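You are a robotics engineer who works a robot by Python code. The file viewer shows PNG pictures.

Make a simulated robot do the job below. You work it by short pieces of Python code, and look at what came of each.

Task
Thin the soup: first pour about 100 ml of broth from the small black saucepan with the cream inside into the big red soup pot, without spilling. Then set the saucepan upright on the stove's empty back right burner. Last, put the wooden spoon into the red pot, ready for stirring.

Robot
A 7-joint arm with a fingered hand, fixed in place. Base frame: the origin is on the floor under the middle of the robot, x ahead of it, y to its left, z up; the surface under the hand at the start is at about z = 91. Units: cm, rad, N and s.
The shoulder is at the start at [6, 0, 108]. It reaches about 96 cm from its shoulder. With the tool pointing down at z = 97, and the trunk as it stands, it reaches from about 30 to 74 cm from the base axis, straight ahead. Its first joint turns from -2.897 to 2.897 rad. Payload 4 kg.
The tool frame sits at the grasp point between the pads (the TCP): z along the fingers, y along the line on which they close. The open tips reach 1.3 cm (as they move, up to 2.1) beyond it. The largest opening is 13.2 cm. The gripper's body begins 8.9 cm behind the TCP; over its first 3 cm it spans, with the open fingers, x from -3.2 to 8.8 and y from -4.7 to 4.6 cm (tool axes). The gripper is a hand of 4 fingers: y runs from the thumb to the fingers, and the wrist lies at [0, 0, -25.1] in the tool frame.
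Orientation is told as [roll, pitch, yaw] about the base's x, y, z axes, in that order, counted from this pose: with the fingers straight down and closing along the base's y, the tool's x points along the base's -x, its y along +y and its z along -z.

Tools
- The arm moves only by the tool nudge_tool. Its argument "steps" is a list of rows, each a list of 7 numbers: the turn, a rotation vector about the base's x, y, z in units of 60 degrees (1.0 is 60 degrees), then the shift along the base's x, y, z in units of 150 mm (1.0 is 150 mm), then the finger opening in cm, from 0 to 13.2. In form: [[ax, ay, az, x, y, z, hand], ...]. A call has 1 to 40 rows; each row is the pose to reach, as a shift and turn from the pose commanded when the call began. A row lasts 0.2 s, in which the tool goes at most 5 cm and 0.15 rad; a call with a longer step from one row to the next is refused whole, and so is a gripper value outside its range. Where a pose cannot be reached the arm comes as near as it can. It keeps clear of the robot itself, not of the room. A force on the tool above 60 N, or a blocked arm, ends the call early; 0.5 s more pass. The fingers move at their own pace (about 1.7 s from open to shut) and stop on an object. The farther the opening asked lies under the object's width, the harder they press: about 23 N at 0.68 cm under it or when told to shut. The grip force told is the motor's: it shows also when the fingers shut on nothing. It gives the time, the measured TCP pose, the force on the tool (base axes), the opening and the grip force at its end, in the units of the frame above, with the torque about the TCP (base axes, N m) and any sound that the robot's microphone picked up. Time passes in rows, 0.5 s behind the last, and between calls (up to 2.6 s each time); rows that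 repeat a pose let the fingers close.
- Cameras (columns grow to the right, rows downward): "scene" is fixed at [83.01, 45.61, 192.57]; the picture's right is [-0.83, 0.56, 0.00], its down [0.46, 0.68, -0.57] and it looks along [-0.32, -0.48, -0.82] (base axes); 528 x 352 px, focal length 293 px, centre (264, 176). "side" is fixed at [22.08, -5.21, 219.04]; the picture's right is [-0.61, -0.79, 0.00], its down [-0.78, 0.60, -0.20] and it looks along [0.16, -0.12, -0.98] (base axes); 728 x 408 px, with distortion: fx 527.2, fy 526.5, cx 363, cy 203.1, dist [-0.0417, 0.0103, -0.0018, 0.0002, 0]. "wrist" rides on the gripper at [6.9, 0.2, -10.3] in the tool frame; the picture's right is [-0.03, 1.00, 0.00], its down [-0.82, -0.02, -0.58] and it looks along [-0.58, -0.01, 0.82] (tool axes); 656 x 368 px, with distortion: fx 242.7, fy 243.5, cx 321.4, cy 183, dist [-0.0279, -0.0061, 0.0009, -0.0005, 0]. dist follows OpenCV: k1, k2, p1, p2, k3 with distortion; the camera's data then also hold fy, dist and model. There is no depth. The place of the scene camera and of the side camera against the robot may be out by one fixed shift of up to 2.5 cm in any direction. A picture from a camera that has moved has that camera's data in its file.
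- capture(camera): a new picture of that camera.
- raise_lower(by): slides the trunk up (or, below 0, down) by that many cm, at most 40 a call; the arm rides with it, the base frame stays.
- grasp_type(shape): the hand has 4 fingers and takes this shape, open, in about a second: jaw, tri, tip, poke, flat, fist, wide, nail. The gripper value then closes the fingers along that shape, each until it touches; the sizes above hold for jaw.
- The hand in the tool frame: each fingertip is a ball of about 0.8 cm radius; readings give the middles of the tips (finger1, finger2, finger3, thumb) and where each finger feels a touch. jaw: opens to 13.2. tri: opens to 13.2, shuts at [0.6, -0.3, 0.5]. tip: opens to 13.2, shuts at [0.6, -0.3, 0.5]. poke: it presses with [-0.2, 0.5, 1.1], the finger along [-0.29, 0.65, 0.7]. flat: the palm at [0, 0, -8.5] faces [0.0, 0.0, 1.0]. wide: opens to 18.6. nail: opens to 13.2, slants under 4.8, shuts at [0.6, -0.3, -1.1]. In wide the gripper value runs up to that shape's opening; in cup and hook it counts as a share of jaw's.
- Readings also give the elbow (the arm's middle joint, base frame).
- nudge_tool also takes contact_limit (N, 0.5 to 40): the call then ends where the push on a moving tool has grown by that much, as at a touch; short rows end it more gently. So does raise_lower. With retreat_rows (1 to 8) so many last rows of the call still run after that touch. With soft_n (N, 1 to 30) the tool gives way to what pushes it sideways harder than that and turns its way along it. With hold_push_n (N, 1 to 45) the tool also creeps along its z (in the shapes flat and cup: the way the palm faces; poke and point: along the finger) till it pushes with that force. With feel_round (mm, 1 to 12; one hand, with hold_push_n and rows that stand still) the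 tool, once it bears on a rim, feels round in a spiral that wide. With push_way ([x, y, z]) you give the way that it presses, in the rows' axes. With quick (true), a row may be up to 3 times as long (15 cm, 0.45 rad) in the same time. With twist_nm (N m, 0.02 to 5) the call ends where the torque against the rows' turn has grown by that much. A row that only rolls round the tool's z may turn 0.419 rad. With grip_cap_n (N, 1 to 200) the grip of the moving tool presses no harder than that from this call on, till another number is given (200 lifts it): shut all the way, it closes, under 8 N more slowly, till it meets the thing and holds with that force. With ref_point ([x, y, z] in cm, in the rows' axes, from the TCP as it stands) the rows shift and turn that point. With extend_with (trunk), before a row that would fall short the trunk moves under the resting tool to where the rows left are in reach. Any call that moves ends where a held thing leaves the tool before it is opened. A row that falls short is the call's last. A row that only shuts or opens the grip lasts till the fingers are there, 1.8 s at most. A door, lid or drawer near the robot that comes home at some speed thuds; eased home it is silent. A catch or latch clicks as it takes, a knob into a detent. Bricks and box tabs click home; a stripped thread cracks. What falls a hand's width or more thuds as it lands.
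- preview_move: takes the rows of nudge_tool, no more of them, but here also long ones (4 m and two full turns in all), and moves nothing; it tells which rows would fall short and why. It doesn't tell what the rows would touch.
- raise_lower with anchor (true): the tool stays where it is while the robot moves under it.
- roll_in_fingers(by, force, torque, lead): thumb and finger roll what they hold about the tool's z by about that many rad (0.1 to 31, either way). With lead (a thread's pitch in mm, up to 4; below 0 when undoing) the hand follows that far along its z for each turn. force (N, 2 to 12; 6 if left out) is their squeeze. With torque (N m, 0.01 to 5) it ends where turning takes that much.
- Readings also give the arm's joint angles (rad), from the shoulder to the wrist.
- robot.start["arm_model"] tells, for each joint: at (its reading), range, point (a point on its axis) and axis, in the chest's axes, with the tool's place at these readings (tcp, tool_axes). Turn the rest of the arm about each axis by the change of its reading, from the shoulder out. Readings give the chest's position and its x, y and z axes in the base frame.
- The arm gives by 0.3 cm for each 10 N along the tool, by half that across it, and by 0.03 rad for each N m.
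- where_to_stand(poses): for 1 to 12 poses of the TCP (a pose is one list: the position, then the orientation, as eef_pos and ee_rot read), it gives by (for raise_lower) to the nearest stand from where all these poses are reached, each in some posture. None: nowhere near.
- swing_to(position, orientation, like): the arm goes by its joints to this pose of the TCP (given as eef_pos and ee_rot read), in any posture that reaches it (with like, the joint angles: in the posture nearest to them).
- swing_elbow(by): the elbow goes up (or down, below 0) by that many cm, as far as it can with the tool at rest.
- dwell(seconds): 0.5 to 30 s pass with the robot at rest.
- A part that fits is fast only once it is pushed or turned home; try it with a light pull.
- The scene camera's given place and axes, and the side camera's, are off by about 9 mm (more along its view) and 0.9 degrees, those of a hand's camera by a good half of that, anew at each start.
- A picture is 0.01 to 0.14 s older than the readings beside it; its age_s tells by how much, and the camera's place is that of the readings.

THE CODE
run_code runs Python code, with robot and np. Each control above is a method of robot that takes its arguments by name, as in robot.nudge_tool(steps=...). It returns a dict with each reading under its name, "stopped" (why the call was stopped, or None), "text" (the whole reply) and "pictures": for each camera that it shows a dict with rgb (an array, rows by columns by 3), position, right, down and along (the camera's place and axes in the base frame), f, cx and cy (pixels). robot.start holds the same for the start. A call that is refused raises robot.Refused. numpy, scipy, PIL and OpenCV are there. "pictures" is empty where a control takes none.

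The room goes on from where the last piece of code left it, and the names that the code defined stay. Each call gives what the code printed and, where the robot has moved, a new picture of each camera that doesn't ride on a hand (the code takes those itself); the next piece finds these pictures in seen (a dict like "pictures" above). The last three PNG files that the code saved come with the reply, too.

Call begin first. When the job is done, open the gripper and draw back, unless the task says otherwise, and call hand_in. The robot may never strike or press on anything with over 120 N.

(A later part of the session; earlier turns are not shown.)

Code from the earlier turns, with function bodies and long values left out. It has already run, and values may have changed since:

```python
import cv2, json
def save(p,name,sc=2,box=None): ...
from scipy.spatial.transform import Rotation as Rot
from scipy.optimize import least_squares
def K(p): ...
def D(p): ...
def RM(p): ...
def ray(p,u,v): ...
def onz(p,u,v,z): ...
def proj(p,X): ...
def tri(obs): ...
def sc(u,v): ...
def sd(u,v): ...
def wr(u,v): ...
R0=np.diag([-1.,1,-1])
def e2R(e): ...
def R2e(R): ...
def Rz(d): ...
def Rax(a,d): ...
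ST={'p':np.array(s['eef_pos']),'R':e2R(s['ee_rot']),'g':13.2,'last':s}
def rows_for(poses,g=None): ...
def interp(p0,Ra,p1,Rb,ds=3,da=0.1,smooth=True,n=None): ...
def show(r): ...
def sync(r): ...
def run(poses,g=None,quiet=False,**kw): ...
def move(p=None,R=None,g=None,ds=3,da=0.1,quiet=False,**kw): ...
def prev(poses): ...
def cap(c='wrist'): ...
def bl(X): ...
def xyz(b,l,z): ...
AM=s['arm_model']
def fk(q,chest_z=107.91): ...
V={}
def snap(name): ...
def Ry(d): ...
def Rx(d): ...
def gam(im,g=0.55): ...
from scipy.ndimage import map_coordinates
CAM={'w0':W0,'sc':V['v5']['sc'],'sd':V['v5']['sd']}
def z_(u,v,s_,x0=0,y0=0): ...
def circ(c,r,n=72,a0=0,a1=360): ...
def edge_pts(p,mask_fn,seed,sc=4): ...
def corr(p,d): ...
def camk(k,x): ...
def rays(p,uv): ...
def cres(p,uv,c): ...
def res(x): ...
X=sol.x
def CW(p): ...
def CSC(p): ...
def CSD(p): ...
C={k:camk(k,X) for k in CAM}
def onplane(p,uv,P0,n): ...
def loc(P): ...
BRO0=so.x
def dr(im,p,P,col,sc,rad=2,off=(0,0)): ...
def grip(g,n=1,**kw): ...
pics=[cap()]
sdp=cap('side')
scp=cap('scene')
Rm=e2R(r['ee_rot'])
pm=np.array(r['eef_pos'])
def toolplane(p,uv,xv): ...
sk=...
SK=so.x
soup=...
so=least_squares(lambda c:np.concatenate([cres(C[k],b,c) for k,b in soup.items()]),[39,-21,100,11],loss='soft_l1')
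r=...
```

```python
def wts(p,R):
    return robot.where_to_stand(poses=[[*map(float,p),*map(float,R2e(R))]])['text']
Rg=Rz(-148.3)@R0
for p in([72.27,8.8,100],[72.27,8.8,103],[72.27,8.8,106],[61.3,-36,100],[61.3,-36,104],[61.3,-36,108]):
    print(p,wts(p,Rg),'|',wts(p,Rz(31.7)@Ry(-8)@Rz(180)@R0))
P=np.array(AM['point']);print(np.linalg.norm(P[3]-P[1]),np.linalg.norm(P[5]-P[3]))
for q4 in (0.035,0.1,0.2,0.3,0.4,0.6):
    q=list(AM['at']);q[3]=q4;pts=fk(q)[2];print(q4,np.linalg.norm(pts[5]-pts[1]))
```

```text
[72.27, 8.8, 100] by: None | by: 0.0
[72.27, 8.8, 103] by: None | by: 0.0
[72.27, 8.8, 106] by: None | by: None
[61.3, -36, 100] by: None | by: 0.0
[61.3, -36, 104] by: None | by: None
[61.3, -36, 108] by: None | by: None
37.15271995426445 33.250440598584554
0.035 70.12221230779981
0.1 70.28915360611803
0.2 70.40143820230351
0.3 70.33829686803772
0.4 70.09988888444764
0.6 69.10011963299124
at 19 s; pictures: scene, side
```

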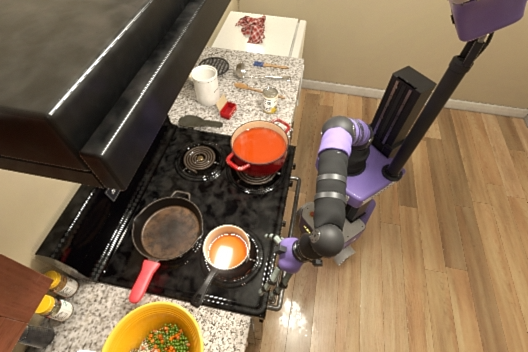

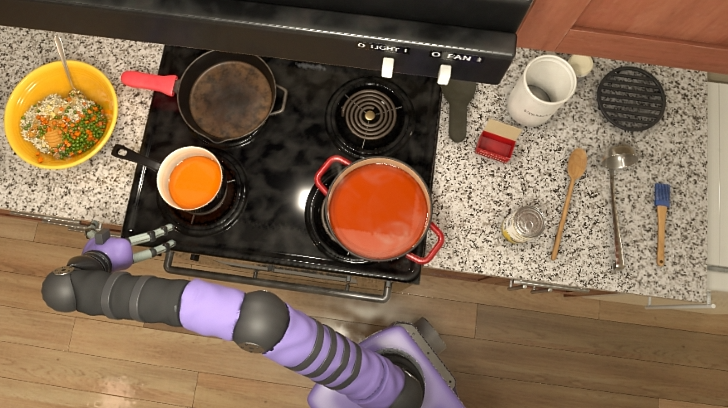

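```python
r=robot.raise_lower(by=6);show(r);print(r['chest position'],r['trunk travel left (down, up)']);sync(r)
ST['g']=17.5
move([62,12,113],Rg)
prev([(np.array([72.27,8.8,106]),Rg),(np.array([72.27,8.8,103]),Rg),(np.array([72.27,8.8,99.5]),Rg)])
save(cap(),'a.png')
```

```text
{'stopped': None, 'clock': 20.1, 'eef_pos': [65.69, 24.02, 116.04], 'ee_rot': [-0.003, -0.524, -0.694], 'wrist_force': [0.5, 0.8, 0.3], 'ft_torque': [0.0, -0.04, 0.0], 'gripper_width': 14.44, 'grasp_force': 0.0, 'joint angles': [-0.244, 0.763, 0.668, 1.07, -0.977, 1.438, 0.019], 'elbow': [32.42, 8.96, 138.75]}
[0.1, -0.0, 114.02] [-58.5, 0.5]
{'stopped': None, 'clock': 26.3, 'eef_pos': [61.96, 12.06, 112.98], 'ee_rot': [-0.001, -0.001, -2.592], 'wrist_force': [0.6, -0.1, -0.7], 'ft_torque': [0.01, -0.02, 0.01], 'gripper_width': 17.37, 'grasp_force': 0.0, 'joint angles': [0.091, 0.661, 0.543, 1.194, -0.328, 1.374, 1.44], 'elbow': [31.26, -0.64, 141.45]}
every row is in reach
fingertips at the last pose, as now bent (base frame): [[78.7, 1.6, 100.4], [75.7, -0.3, 100.4], [65.6, 16.1, 100.5], [68.7, 17.9, 100.6]]
at 26 s; pictures: scene, side, a.png
```

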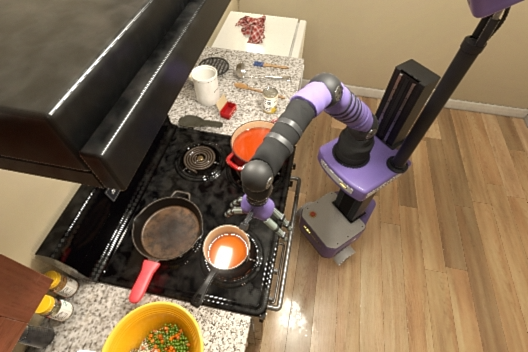

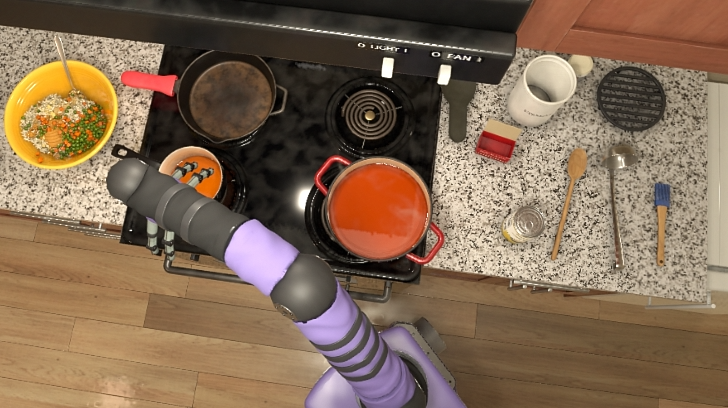

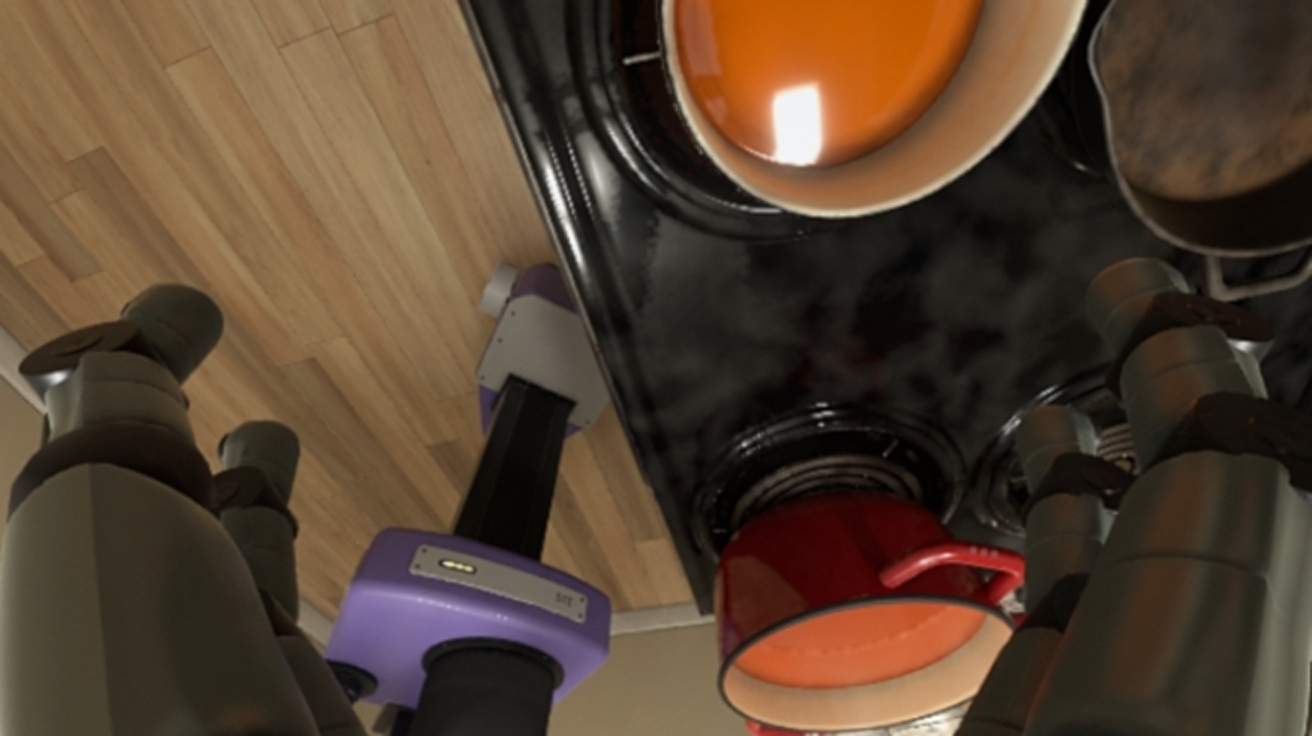

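```python
snap('v6');sync(ST['last'])
move([72.27,8.8,104.5],Rg,ds=2)
r=robot.dwell(seconds=4);print(r['text']);ST['last']=r
snap('v7');p=V['v7']['w']
im=cv2.resize(gam(p['rgb'],0.7),None,fx=2.5,fy=2.5,interpolation=cv2.INTER_CUBIC)
dr(im,CW(p),circ(X[18:21],X[21]),(0,255,0),2.5);dr(im,CW(p),circ(BRO0[:3],BRO0[3]),(0,0,255),2.5)
dr(im,CW(p),circ(SK[:3],SK[3]),(0,255,255),2.5)
save(im,'a.png',1)
```

```text
{'stopped': None, 'clock': 28.8, 'eef_pos': [72.34, 8.69, 104.57], 'ee_rot': [-0.001, -0.003, -2.59], 'wrist_force': [0.0, 0.0, -0.3], 'ft_torque': [-0.02, -0.04, -0.01], 'gripper_width': 17.37, 'grasp_force': 0.1, 'joint angles': [0.005, 1.061, 0.457, 0.649, -0.396, 1.491, 1.283], 'elbow': [39.97, 1.65, 129.12]}
clock: 32.8
eef_pos: [72.36, 8.7, 104.54]
ee_rot: [-0.001, -0.001, -2.59]
wrist_force: [-0.6, -0.2, -0.2]
mean force: [-0.11, 0.07, 0.0]
ft_torque: [0.02, -0.03, 0.0]
gripper_width: 17.37
grasp_force: 0.1
shape: wide
fingertips: [[1.87, 9.65, -0.91], [-1.82, 9.68, -0.91], [-1.8, -9.61, -0.88], [1.79, -9.65, -0.99]]
joint angles: [0.007, 1.061, 0.456, 0.653, -0.396, 1.487, 1.285]
elbow: [39.97, 1.65, 129.12]
trunk travel left (down, up): [-58.5, 0.5]
chest position: [0.11, -0.0, 114.05]
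chest axes: [[1.0, 0.0001, -0.0002], [-0.0001, 1.0, -0.0001], [0.0002, 0.0001, 1.0]]
at 33 s; pictures: scene, side, a.png
```

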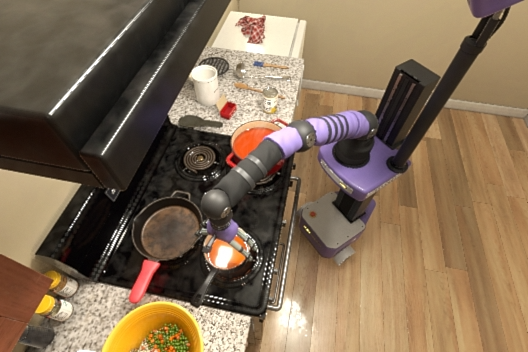

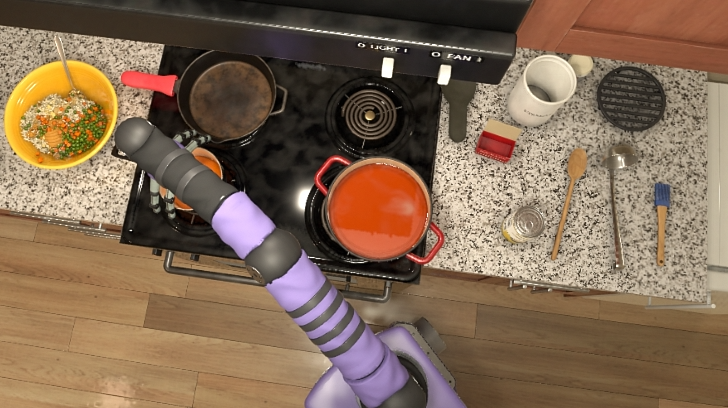

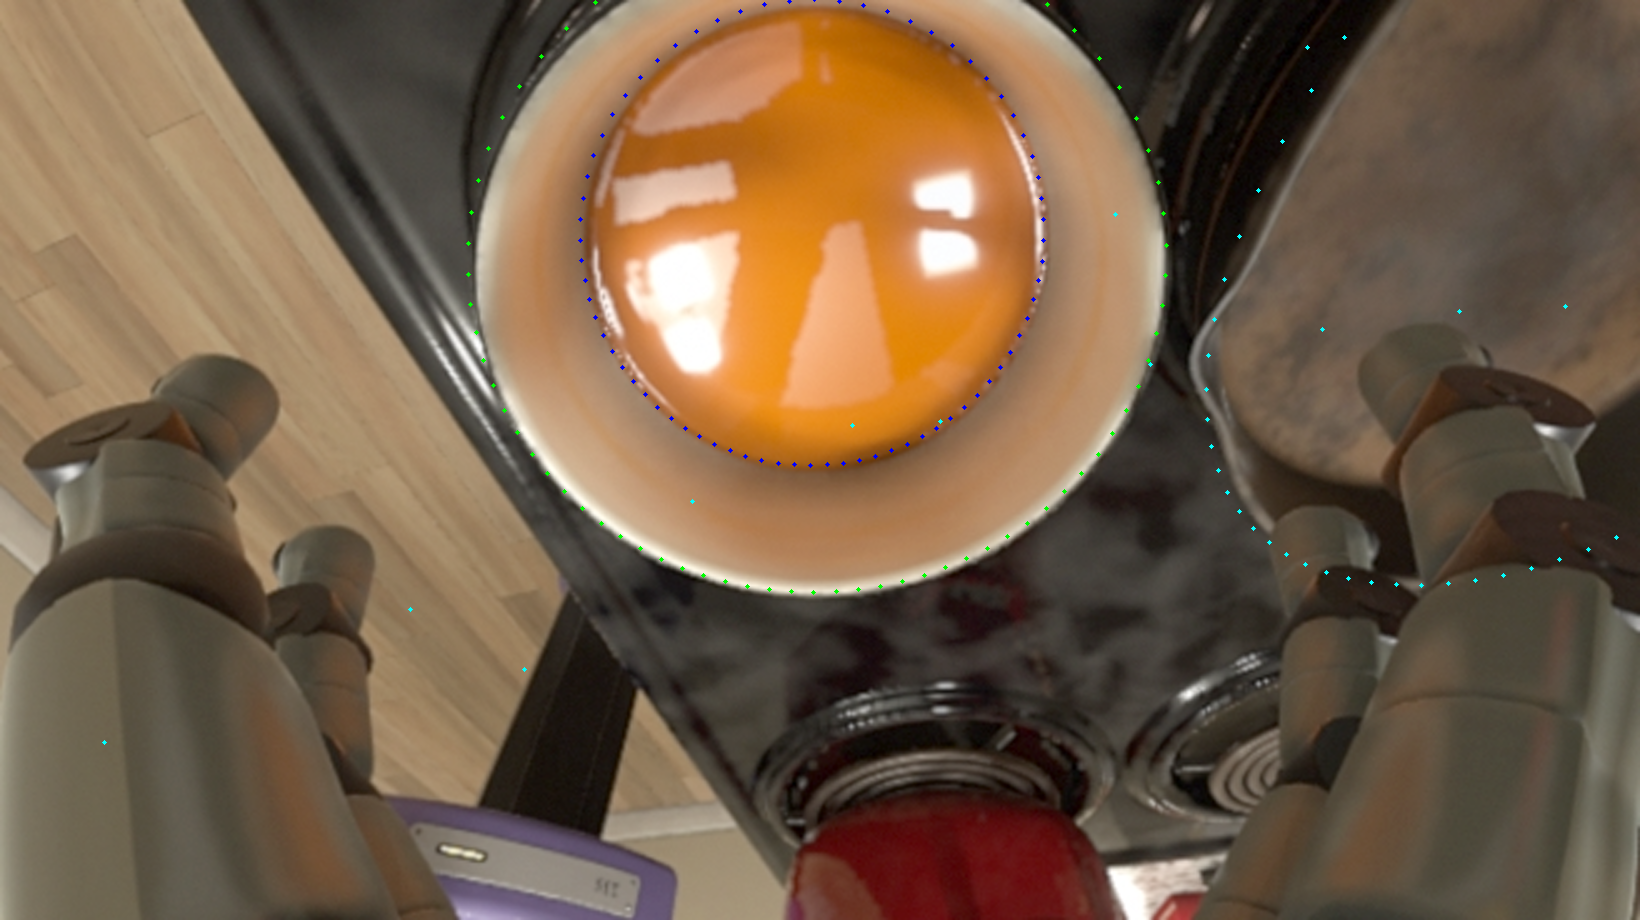

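```python
sync(ST['last'])
r=move([72.27,8.78,99.6],Rg,ds=0.6,contact_limit=3);print(r['text'])
snap('v8');save(gam(V['v8']['w']['rgb'],0.7),'a.png',2.5)
save(V['v8']['sc'],'b.png',8,(175,185,285,310))
```

```text
{'stopped': None, 'clock': 36.0, 'eef_pos': [72.09, 8.79, 99.57], 'ee_rot': [-0.001, -0.001, -2.592], 'wrist_force': [0.2, -0.2, 0.0], 'ft_torque': [0.03, -0.02, 0.0], 'gripper_width': 17.37, 'grasp_force': 0.0, 'joint angles': [0.023, 1.077, 0.44, 0.773, -0.394, 1.356, 1.306], 'elbow': [40.12, 0.73, 128.53]}
clock: 36.0
eef_pos: [72.09, 8.79, 99.57]
ee_rot: [-0.001, -0.001, -2.592]
wrist_force: [0.2, -0.2, 0.0]
ft_torque: [0.03, -0.02, 0.0]
gripper_width: 17.37
grasp_force: 0.0
shape: wide
fingertips: [[1.87, 9.65, -0.91], [-1.82, 9.68, -0.91], [-1.8, -9.61, -0.88], [1.79, -9.65, -0.99]]
joint angles: [0.023, 1.077, 0.44, 0.773, -0.394, 1.356, 1.306]
elbow: [40.12, 0.73, 128.53]
joints allow a turn about the tool's z of: [1.92, -4.538]
trunk travel left (down, up): [-58.5, 0.5]
chest position: [0.11, -0.01, 114.05]
chest axes: [[1.0, 0.0001, -0.0003], [-0.0001, 1.0, 0.0], [0.0003, 0.0, 1.0]]
at 36 s; pictures: scene, side, a.png, b.png
```

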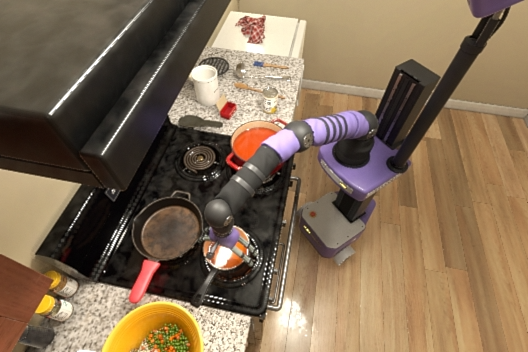

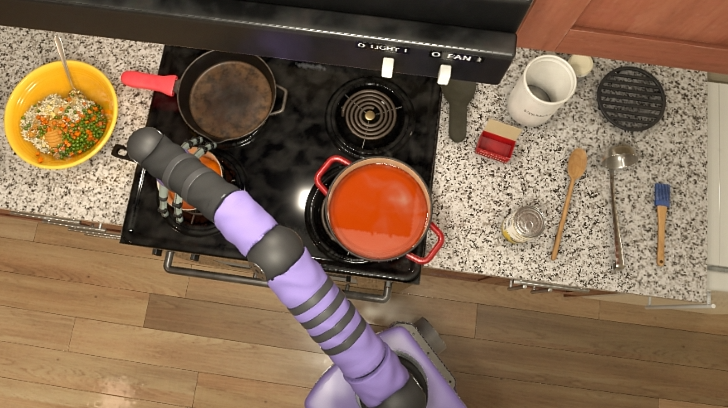

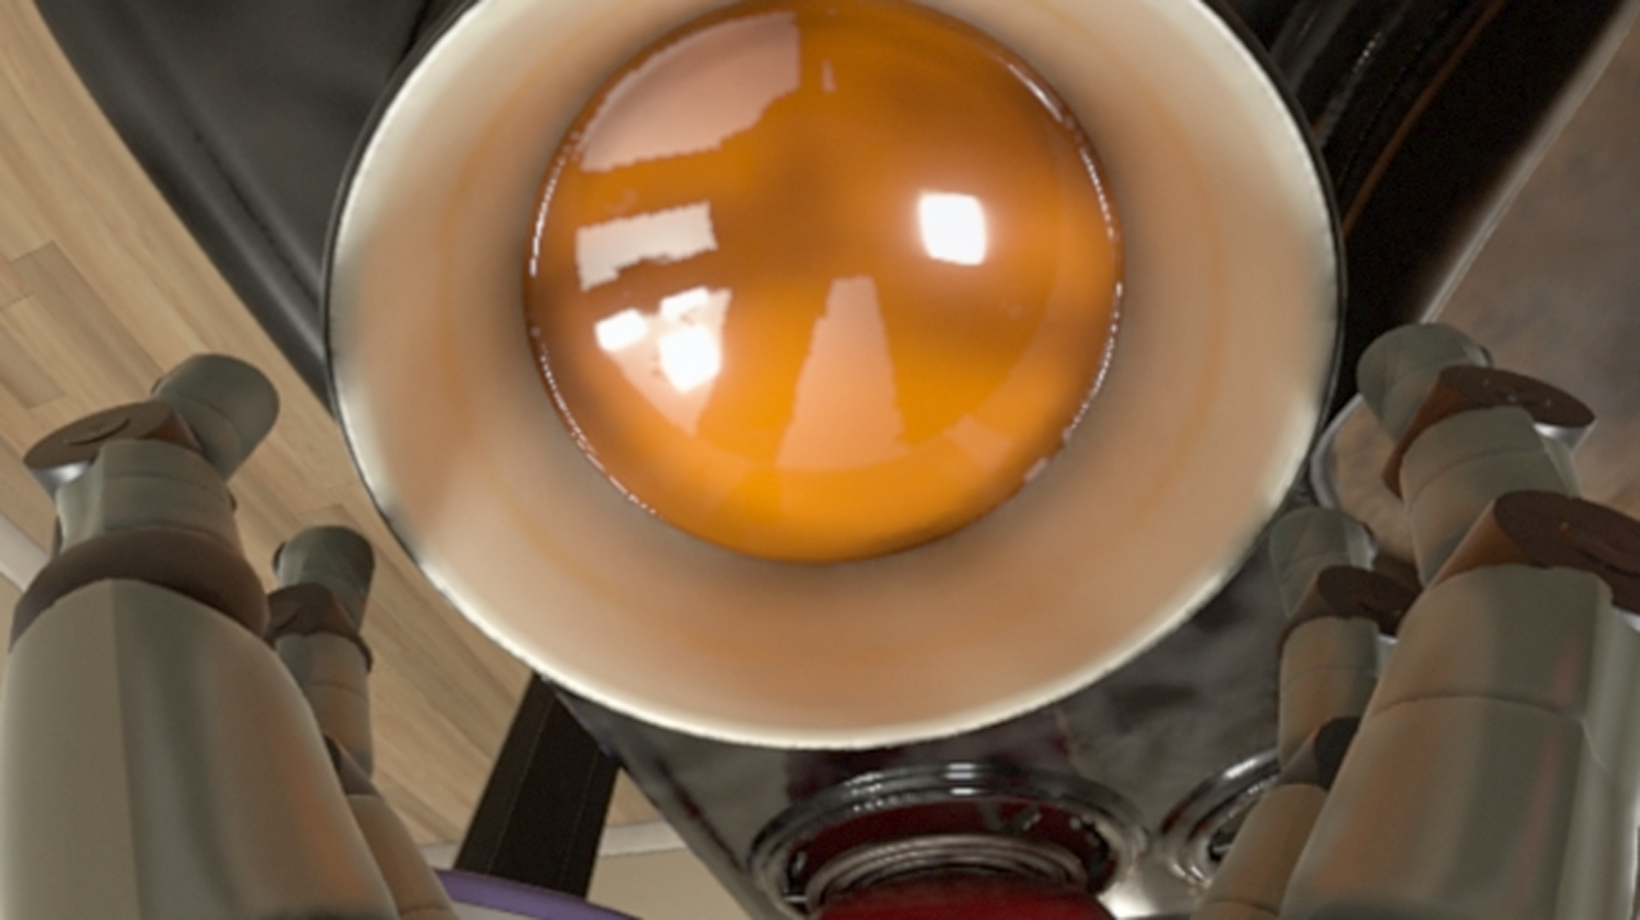

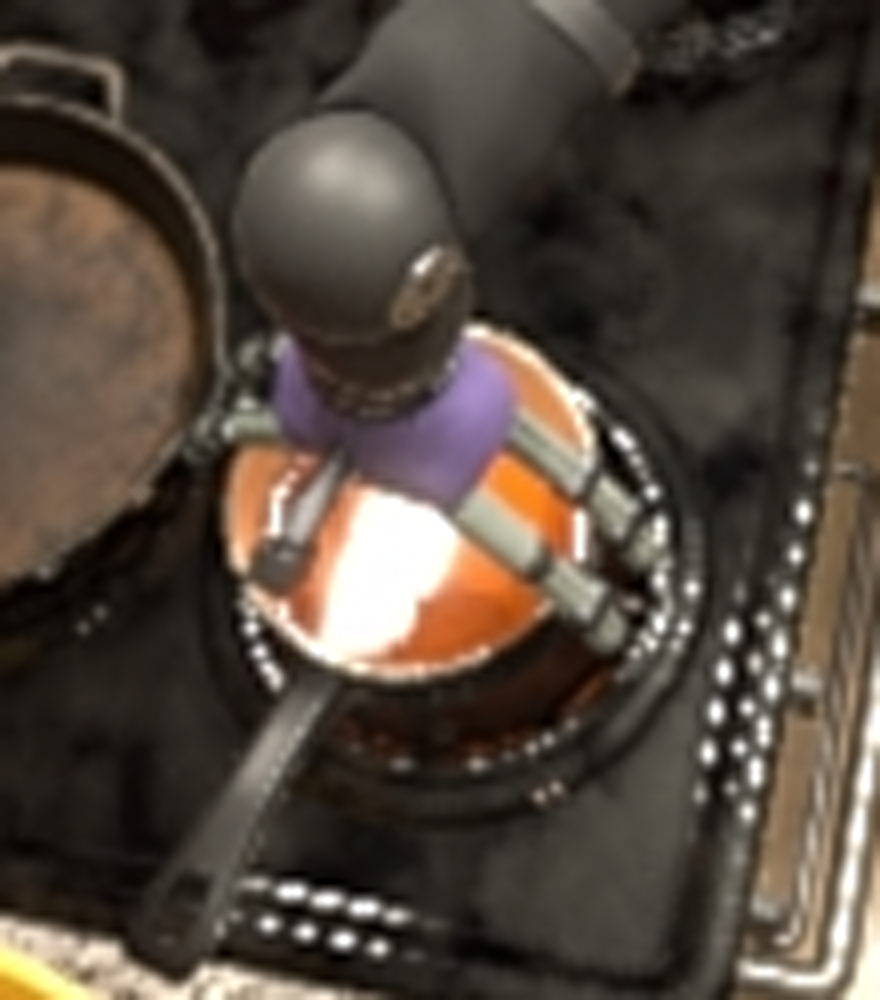

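```python
move(ST['p']+Rg[:,1]*0.2+Rg[:,0]*0.1,Rg,quiet=True)
for g in (16.4,15.9,15.4,14.9,14.2):
    r=grip(g,2);print(g,r['eef_pos'],r['gripper_width'],r['grasp_force'],r.get('mean force'),r['wrist_force'],r['ft_torque'],r['fingertips'])
print(r['text'])
snap('v9');save(gam(V['v9']['w']['rgb'],0.7),'a.png',2.5)
```

```text
16.4 [72.36, 8.79, 99.56] 16.08 0.0 [0.11, 0.07, 0.0] [0.0, -0.4, -0.1] [0.03, 0.03, -0.01] [[1.78, 9.08, -0.57], [-1.78, 9.02, -0.64], [-1.76, -9.0, -0.51], [1.75, -9.1, -0.44]]
15.9 [72.37, 8.79, 99.56] 16.02 0.1 [0.22, -0.09, -0.01] [-0.3, 0.1, 0.0] [0.01, 0.0, -0.06] [[1.87, 8.72, -0.28], [-1.83, 8.73, -0.36], [-1.79, -8.71, -0.3], [1.8, -8.66, -0.27]]
15.4 [72.39, 8.72, 99.61] 15.6 6.5 [0.63, -1.09, 0.85] [1.4, -2.6, 1.0] [0.0, -0.01, -0.02] [[1.77, 8.19, -0.1], [-1.79, 8.29, -0.1], [-1.84, -8.32, -0.14], [1.95, -8.28, -0.03]]
14.9 [72.41, 8.58, 99.77] 15.44 21.0 [1.31, -2.32, 2.07] [2.2, -2.2, 2.9] [0.04, -0.04, -0.03] [[1.76, 8.1, 0.01], [-1.86, 8.08, -0.04], [-1.78, -8.08, -0.14], [1.93, -7.96, -0.01]]
14.2 [72.41, 8.58, 99.75] 15.33 23.6 [0.86, -1.76, 2.25] [1.3, -2.2, 2.8] [-0.02, 0.03, 0.02] [[1.76, 8.1, 0.01], [-1.86, 8.08, -0.04], [-1.78, -8.08, -0.14], [1.93, -7.96, -0.01]]
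clock: 41.7
eef_pos: [72.41, 8.58, 99.75]
ee_rot: [0.001, -0.001, -2.59]
wrist_force: [1.3, -2.2, 2.8]
mean force: [0.86, -1.76, 2.25]
ft_torque: [-0.02, 0.03, 0.02]
gripper_width: 15.33
grasp_force: 23.6
shape: wide
fingertips: [[1.76, 8.1, 0.01], [-1.86, 8.08, -0.04], [-1.78, -8.08, -0.14], [1.93, -7.96, -0.01]]
touch: [[1.8, 7.49, -1.21], [-1.75, 7.48, -1.14], [-1.78, -7.64, -1.16], [1.79, -7.51, -1.22]]
joint angles: [0.019, 1.086, 0.44, 0.752, -0.394, 1.367, 1.3]
elbow: [40.52, 1.2, 128.38]
joints allow a turn about the tool's z of: [1.92, -4.538]
trunk travel left (down, up): [-58.5, 0.5]
chest position: [0.1, -0.02, 114.05]
chest axes: [[1.0, 0.0001, -0.0002], [-0.0001, 1.0, 0.0001], [0.0002, -0.0001, 1.0]]
at 42 s; pictures: scene, side, a.png
```

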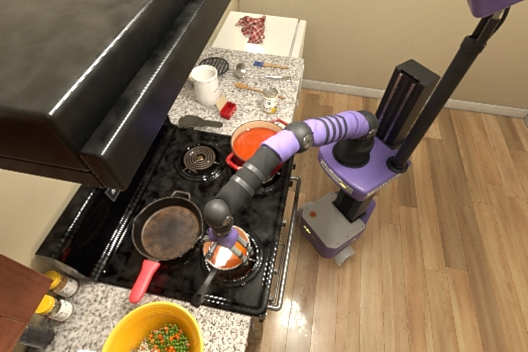

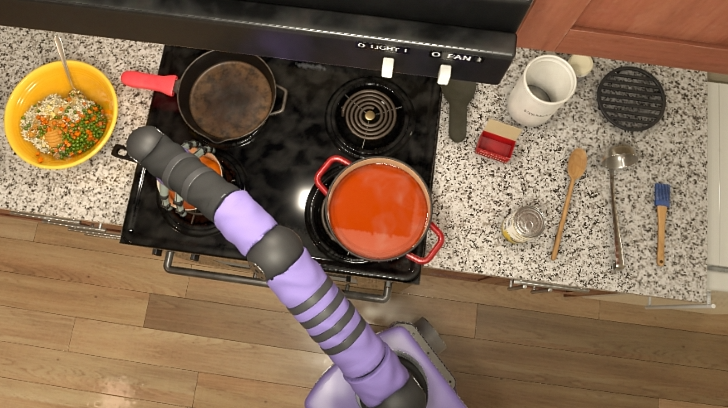

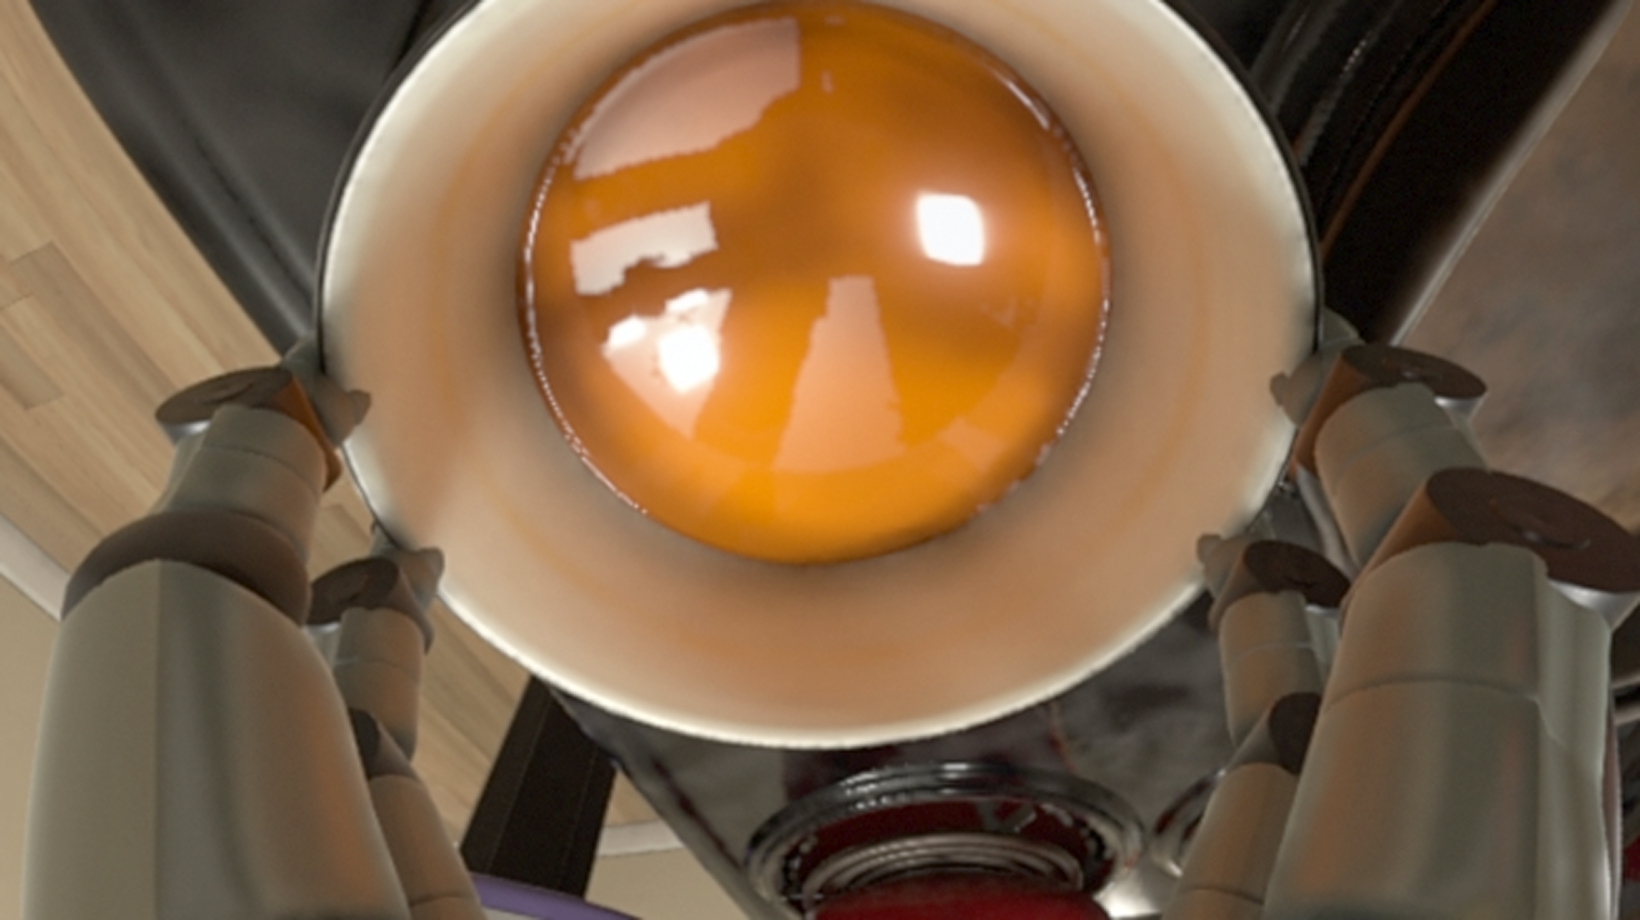

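```python
ST['g']=13.5
p0=ST['p'].copy()
for dz in (0.5,1.2):
    r=move(p0+[0,0,dz],Rg,ds=0.3,quiet=True);print(r['eef_pos'],r['ee_rot'],r['wrist_force'],r['ft_torque'],r['gripper_width'],r['grasp_force'],r.get('touch'))
r=robot.dwell(seconds=2);print(r['text']);pa=cap()
r=robot.dwell(seconds=15);print(r['text']);ST['last']=r;snap('v10')
save(gam(pa['rgb'],0.7),'a.png',2);save(gam(V['v10']['w']['rgb'],0.7),'b.png',2)
```

```text
[72.37, 8.8, 99.9] [-0.002, -0.006, -2.588] [0.6, 0.2, -6.7] [-0.04, 0.1, -0.02] 15.23 22.4 [[1.81, 7.56, -1.05], [-1.78, 7.5, -1.18], [-1.82, -7.63, -1.24], [1.87, -7.48, -1.05]]
[72.49, 8.81, 100.84] [-0.002, -0.006, -2.59] [0.4, -0.9, -7.1] [-0.06, 0.05, 0.02] 15.2 22.9 [[1.8, 7.5, -1.12], [-1.83, 7.54, -1.26], [-1.79, -7.53, -1.15], [1.77, -7.47, -1.08]]
clock: 46.0
eef_pos: [72.57, 8.78, 100.87]
ee_rot: [0.001, -0.001, -2.589]
wrist_force: [0.9, -0.7, -5.5]
mean force: [-0.04, 0.24, -6.38]
ft_torque: [-0.01, 0.09, -0.03]
gripper_width: 15.2
grasp_force: 22.7
shape: wide
fingertips: [[1.76, 8.1, 0.01], [-1.86, 8.08, -0.04], [-1.78, -8.08, -0.14], [1.93, -7.96, -0.01]]
touch: [[1.77, 7.54, -1.05], [-1.79, 7.53, -1.23], [-1.81, -7.57, -1.08], [1.81, -7.46, -1.09]]
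joint angles: [0.014, 1.077, 0.438, 0.731, -0.391, 1.389, 1.297]
elbow: [40.24, 1.28, 128.72]
trunk travel left (down, up): [-58.5, 0.5]
chest position: [0.03, 0.01, 114.03]
chest axes: [[1.0, 0.0001, -0.0007], [-0.0001, 1.0, -0.0001], [0.0007, 0.0001, 1.0]]
clock: 61.0
eef_pos: [72.57, 8.78, 100.87]
ee_rot: [0.001, -0.001, -2.589]
wrist_force: [0.1, 0.2, -6.4]
mean force: [0.02, -0.01, -6.31]
ft_torque: [-0.04, 0.1, 0.0]
gripper_width: 15.23
grasp_force: 22.8
shape: wide
fingertips: [[1.75, 7.98, -0.03], [-1.86, 8.08, -0.04], [-1.78, -8.08, -0.14], [1.96, -8.11, -0.05]]
touch: [[1.9, 7.47, -1.15], [-1.79, 7.47, -1.2], [-1.87, -7.61, -1.1], [1.81, -7.54, -1.06]]
joint angles: [0.014, 1.077, 0.438, 0.731, -0.391, 1.389, 1.297]
elbow: [40.24, 1.28, 128.72]
trunk travel left (down, up): [-58.5, 0.5]
chest position: [0.03, 0.01, 114.03]
chest axes: [[1.0, 0.0001, -0.0007], [-0.0001, 1.0, -0.0001], [0.0007, 0.0001, 1.0]]
at 61 s; pictures: scene, side, a.png, b.png
```

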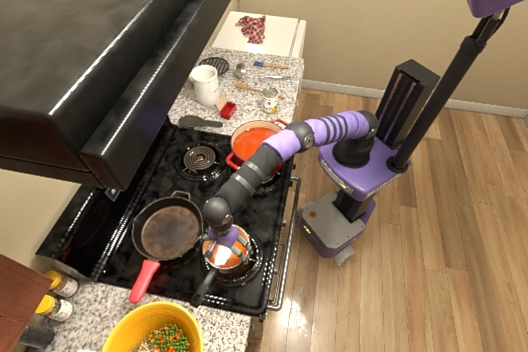

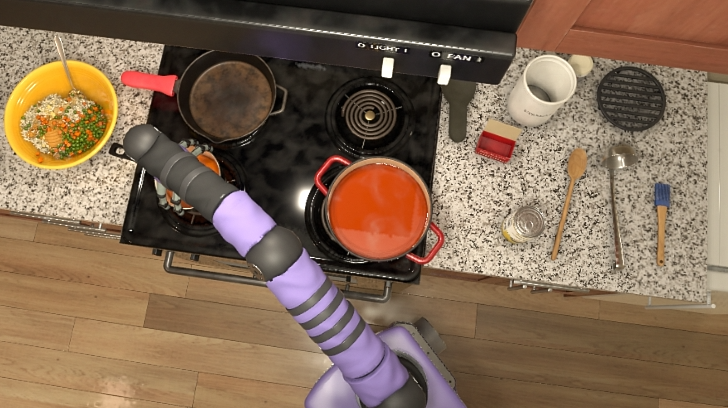

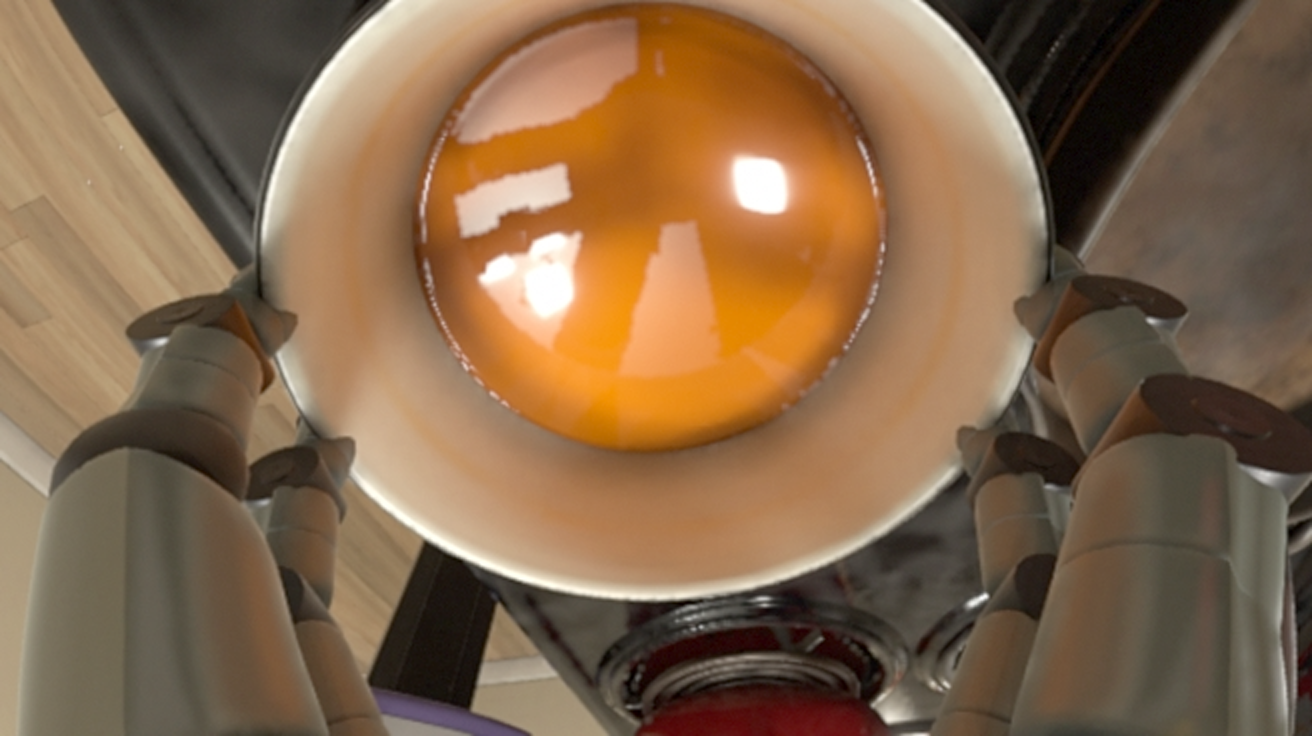

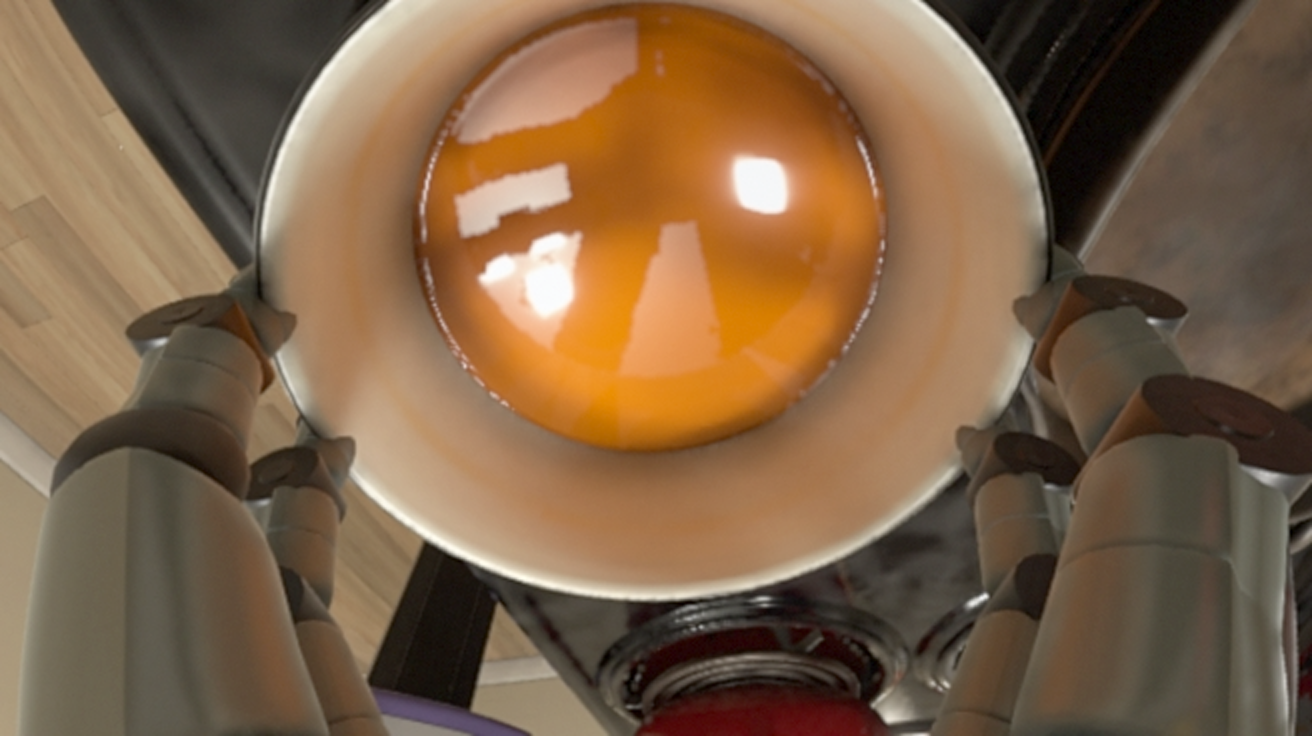

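```python
def toolcam(p,r):
    q=CW(p);Rm=e2R(r['ee_rot']);pm=np.array(r['eef_pos'])
    o=dict(q);o['position']=(q['position']-pm)@Rm
    for k in('right','down','along'):o[k]=np.array(q[k])@Rm
    return o
TC=toolcam(V['v10']['w'],V['v10']['r']);print(TC['position'],TC['along'])
def radial_edges(rgb,c,angs,r0,r1,feat,sign):
    f=cv2.GaussianBlur(feat(rgb.astype(float)),(0,0),0.8);out=[]
    for a in np.radians(angs):
        t=np.arange(r0,r1,0.1);u=c[0]+t*np.cos(a);v=c[1]+t*np.sin(a);ok=(v>1)&(v<366);t,u,v=t[ok],u[ok],v[ok]
        if len(t)<30: continue
        g=np.gradient(map_coordinates(f,[v,u],order=3))*sign;i=np.argmax(g);out.append((u[i],v[i]))
    return np.array(out)
def rim_meas(p):
    return radial_edges(p['rgb'],(327,120),np.r_[np.arange(55,126,5),np.arange(-35,1,5),np.arange(180,216,5)],165,215,lambda im:im[...,1],-1)
def liq_meas(p,c=(325,112),r0=80,r1=135):
    return radial_edges(p['rgb'],c,np.arange(-70,251,5),r0,r1,lambda im:im[...,2]/(im[...,0]+1),1)
def fit_rim(e):
    def f(x):
        d=rays(TC,e);n=Rot.from_rotvec([x[3],x[4],0]).apply([0,0,1.]);P=TC['position']+d*(((x[:3]-TC['position'])@n)/(d@n))[:,None]
        return np.linalg.norm(P-x[:3],axis=1)-7.7
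    so=least_squares(f,[0,0,-1.4,0,0],loss='soft_l1',f_scale=0.02);return so.x,np.abs(so.fun).mean()
def fit_liq(e):
    def f(x):
        d=rays(TC,e);P=TC['position']+d*((x[2]-TC['position'][2])/d[:,2])[:,None]
        return np.linalg.norm(P[:,:2]-[x[0],x[1]],axis=1)-6.95
    so=least_squares(f,[0,0,4.],loss='cauchy',f_scale=0.02);return so.x,np.median(np.abs(so.fun))
for nm,p in(('v9',V['v9']['w']),('pa',pa),('v10',V['v10']['w'])): print(nm,fit_rim(rim_meas(p)),fit_liq(liq_meas(p)))
def tiltR(az,th):
    # az: azimuth of the lip direction in degrees
    return Rz(az)@Ry(th)@R0
print(np.abs(tiltR(-148.3,0)-Rg).max())
pg=ST['p'].copy()
def low(th): t=np.radians(th);return 6.3*np.cos(t)+7.0*np.sin(t)
ths=30*(0.5-0.5*np.cos(np.linspace(0,np.pi,25)[1:]))
poses=[(pg+[0,0,low(t)-6.3],tiltR(-148.3,t)) for t in ths]
prev(poses[5::6])
r=run(poses);r=robot.dwell(seconds=8);print(r['text']);ST['last']=r;snap('t30')
print(fit_rim(rim_meas(V['t30']['w'])))
save(gam(V['t30']['w']['rgb'],0.7),'a.png',2)
```

```text
[ 6.194 -0.208 -9.606] [-0.569 -0.014  0.822]
v9 (array([-0.157, -0.17 , -1.607, -0.005,  0.006]), np.float64(0.004716093783983382)) (array([-0.092, -0.263,  3.918]), np.float64(0.12614824568940808))
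pa (array([-0.154, -0.18 , -1.562, -0.004, -0.009]), np.float64(0.004354997192361765)) (array([-0.169, -0.289,  3.948]), np.float64(0.10802290649017454))
v10 (array([-0.156, -0.189, -1.563, -0.005, -0.009]), np.float64(0.003971705135430021)) (array([-0.119, -0.168,  3.804]), np.float64(0.024330319889934948))
0.0
every row is in reach
fingertips at the last pose, as now bent (base frame): [[77.9, 2.7, 104.4], [75.3, 1.0, 102.6], [66.7, 14.7, 102.7], [69.5, 16.5, 104.4]]
{'stopped': None, 'clock': 66.9, 'eef_pos': [72.28, 8.61, 103.45], 'ee_rot': [0.001, 0.518, -2.591], 'wrist_force': [0.5, -0.2, -6.9], 'ft_torque': [-0.07, 0.13, -0.01], 'gripper_width': 15.24, 'grasp_force': 22.7, 'joint angles': [0.351, 0.757, 0.62, 1.48, -0.311, 0.552, 1.276], 'elbow': [32.56, -7.22, 138.73]}
clock: 75.1
eef_pos: [72.28, 8.61, 103.45]
ee_rot: [0.001, 0.518, -2.591]
wrist_force: [0.4, -0.1, -6.3]
mean force: [-0.13, -0.09, -6.33]
ft_torque: [-0.1, 0.08, 0.0]
gripper_width: 15.24
grasp_force: 23.1
shape: wide
fingertips: [[1.75, 7.98, -0.03], [-1.86, 8.08, -0.04], [-1.78, -8.08, -0.14], [1.78, -8.07, -0.01]]
touch: [[1.79, 7.46, -1.16], [-1.78, 7.49, -1.16], [-1.78, -7.62, -1.29], [1.81, -7.56, -1.08]]
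joint angles: [0.351, 0.757, 0.62, 1.48, -0.311, 0.552, 1.276]
elbow: [32.56, -7.22, 138.73]
trunk travel left (down, up): [-58.5, 0.5]
chest position: [0.12, 0.11, 113.72]
chest axes: [[1.0, 0.0001, -0.0007], [-0.0001, 1.0, -0.0001], [0.0007, 0.0001, 1.0]]
(array([-0.167, -0.19 , -1.553, -0.006, -0.016]), np.float64(0.049972669600950724))
at 75 s; pictures: scene, side, a.png
```

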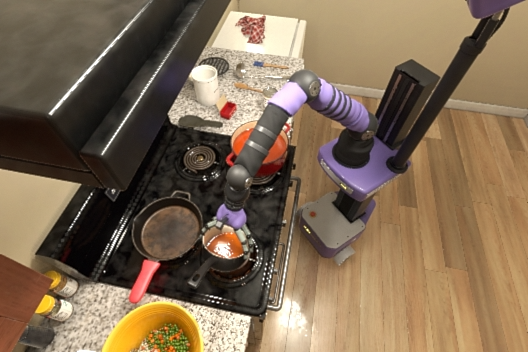

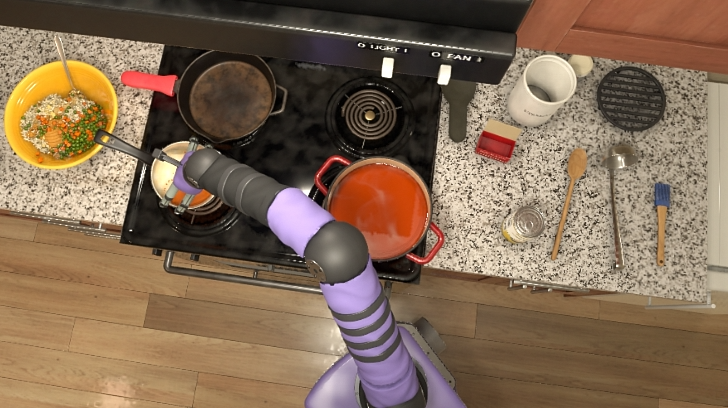

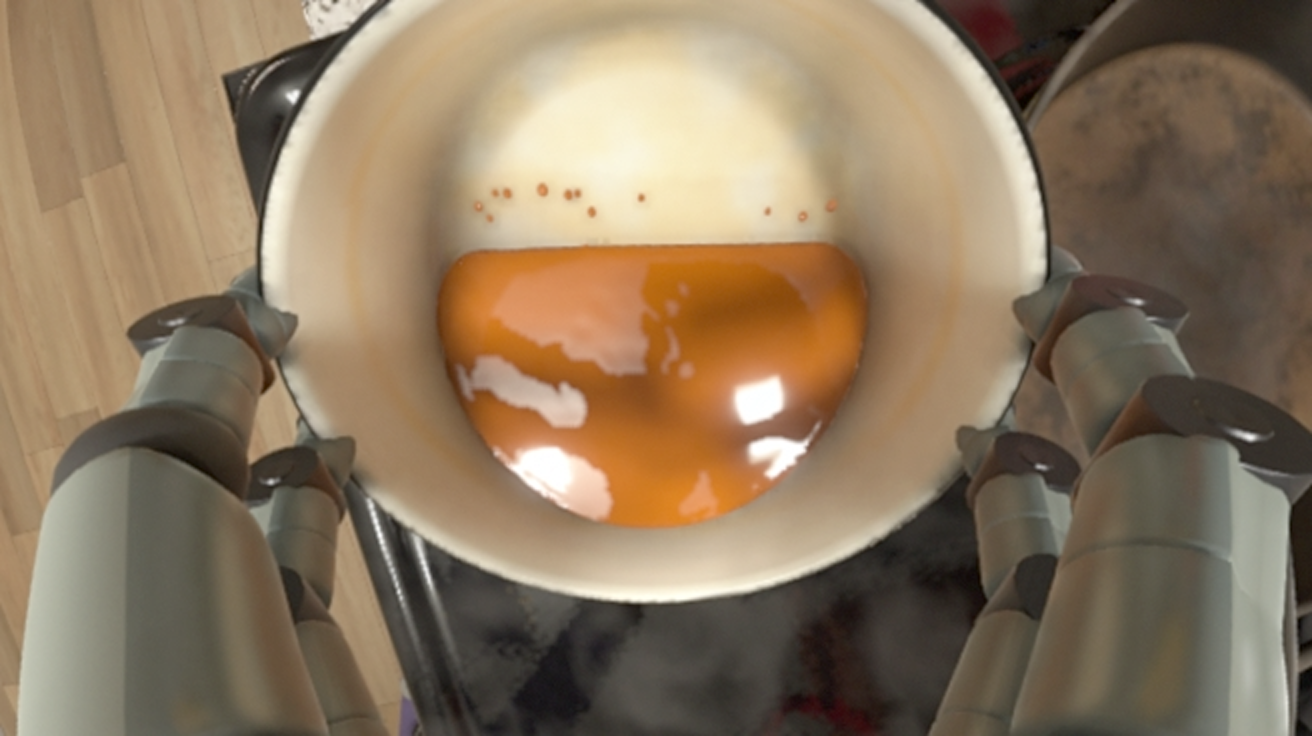

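```python
PC=np.array([-0.16,-0.19,-1.56])
def wedge_edge(p,seed):
    e=edge_pts(p,lambda im:(im[...,2]<0.33*im[...,0])&(im[...,0]>70),seed)
    hull=cv2.convexHull(e.astype(np.float32));dd=np.array([cv2.pointPolygonTest(hull,(float(a),float(b)),True) for a,b in e])
    return e[dd<0.6][::6]
p=V['t30']['w'];e30=wedge_edge(p,(325,190));r=V['t30']['r']
def upvec(r): return e2R(r['ee_rot']).T@np.array([0,0,1.])
Rpan=Rot.from_rotvec([-0.005,-0.014,0]).as_matrix()
def profile(e,n,d):
    D_=rays(TC,e);P=TC['position']+D_*((d-(TC['position']-PC)@n)/(D_@n))[:,None];Q=(P-PC)@Rpan
    return np.hypot(Q[:,0],Q[:,1]),Q[:,2],Q
n30=upvec(r);print(n30)
W=np.full((900,1000,3),255,np.uint8)
for i in range(10):
    cv2.line(W,(i*100,0),(i*100,900),(200,200,200));cv2.line(W,(0,i*100),(1000,i*100),(200,200,200))
for d,col in((-6.2,(255,0,0)),(-6.4,(0,160,0)),(-6.6,(0,0,255))):
    rr,zz,Q=profile(e30,n30,d)
    for a,b in zip(rr,zz): cv2.circle(W,(int(a*100),int(b*100)),2,col,-1)
cv2.circle(W,(int(699),int((101.254-95.70)*100)),6,(0,0,0),-1);cv2.circle(W,(750,0),6,(0,0,0),-1)
save(W,'a.png',1)
im=cv2.resize(p['rgb'],None,fx=3,fy=3)
for q in e30: cv2.circle(im,tuple(((q+.5)*3-.5).round().astype(int)),1,(0,255,0),-1)
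save(im[200:950,450:1500],'b.png',1)
```

```text
[ 0.495  0.001 -0.869]
at 75 s; pictures: a.png, b.png
```

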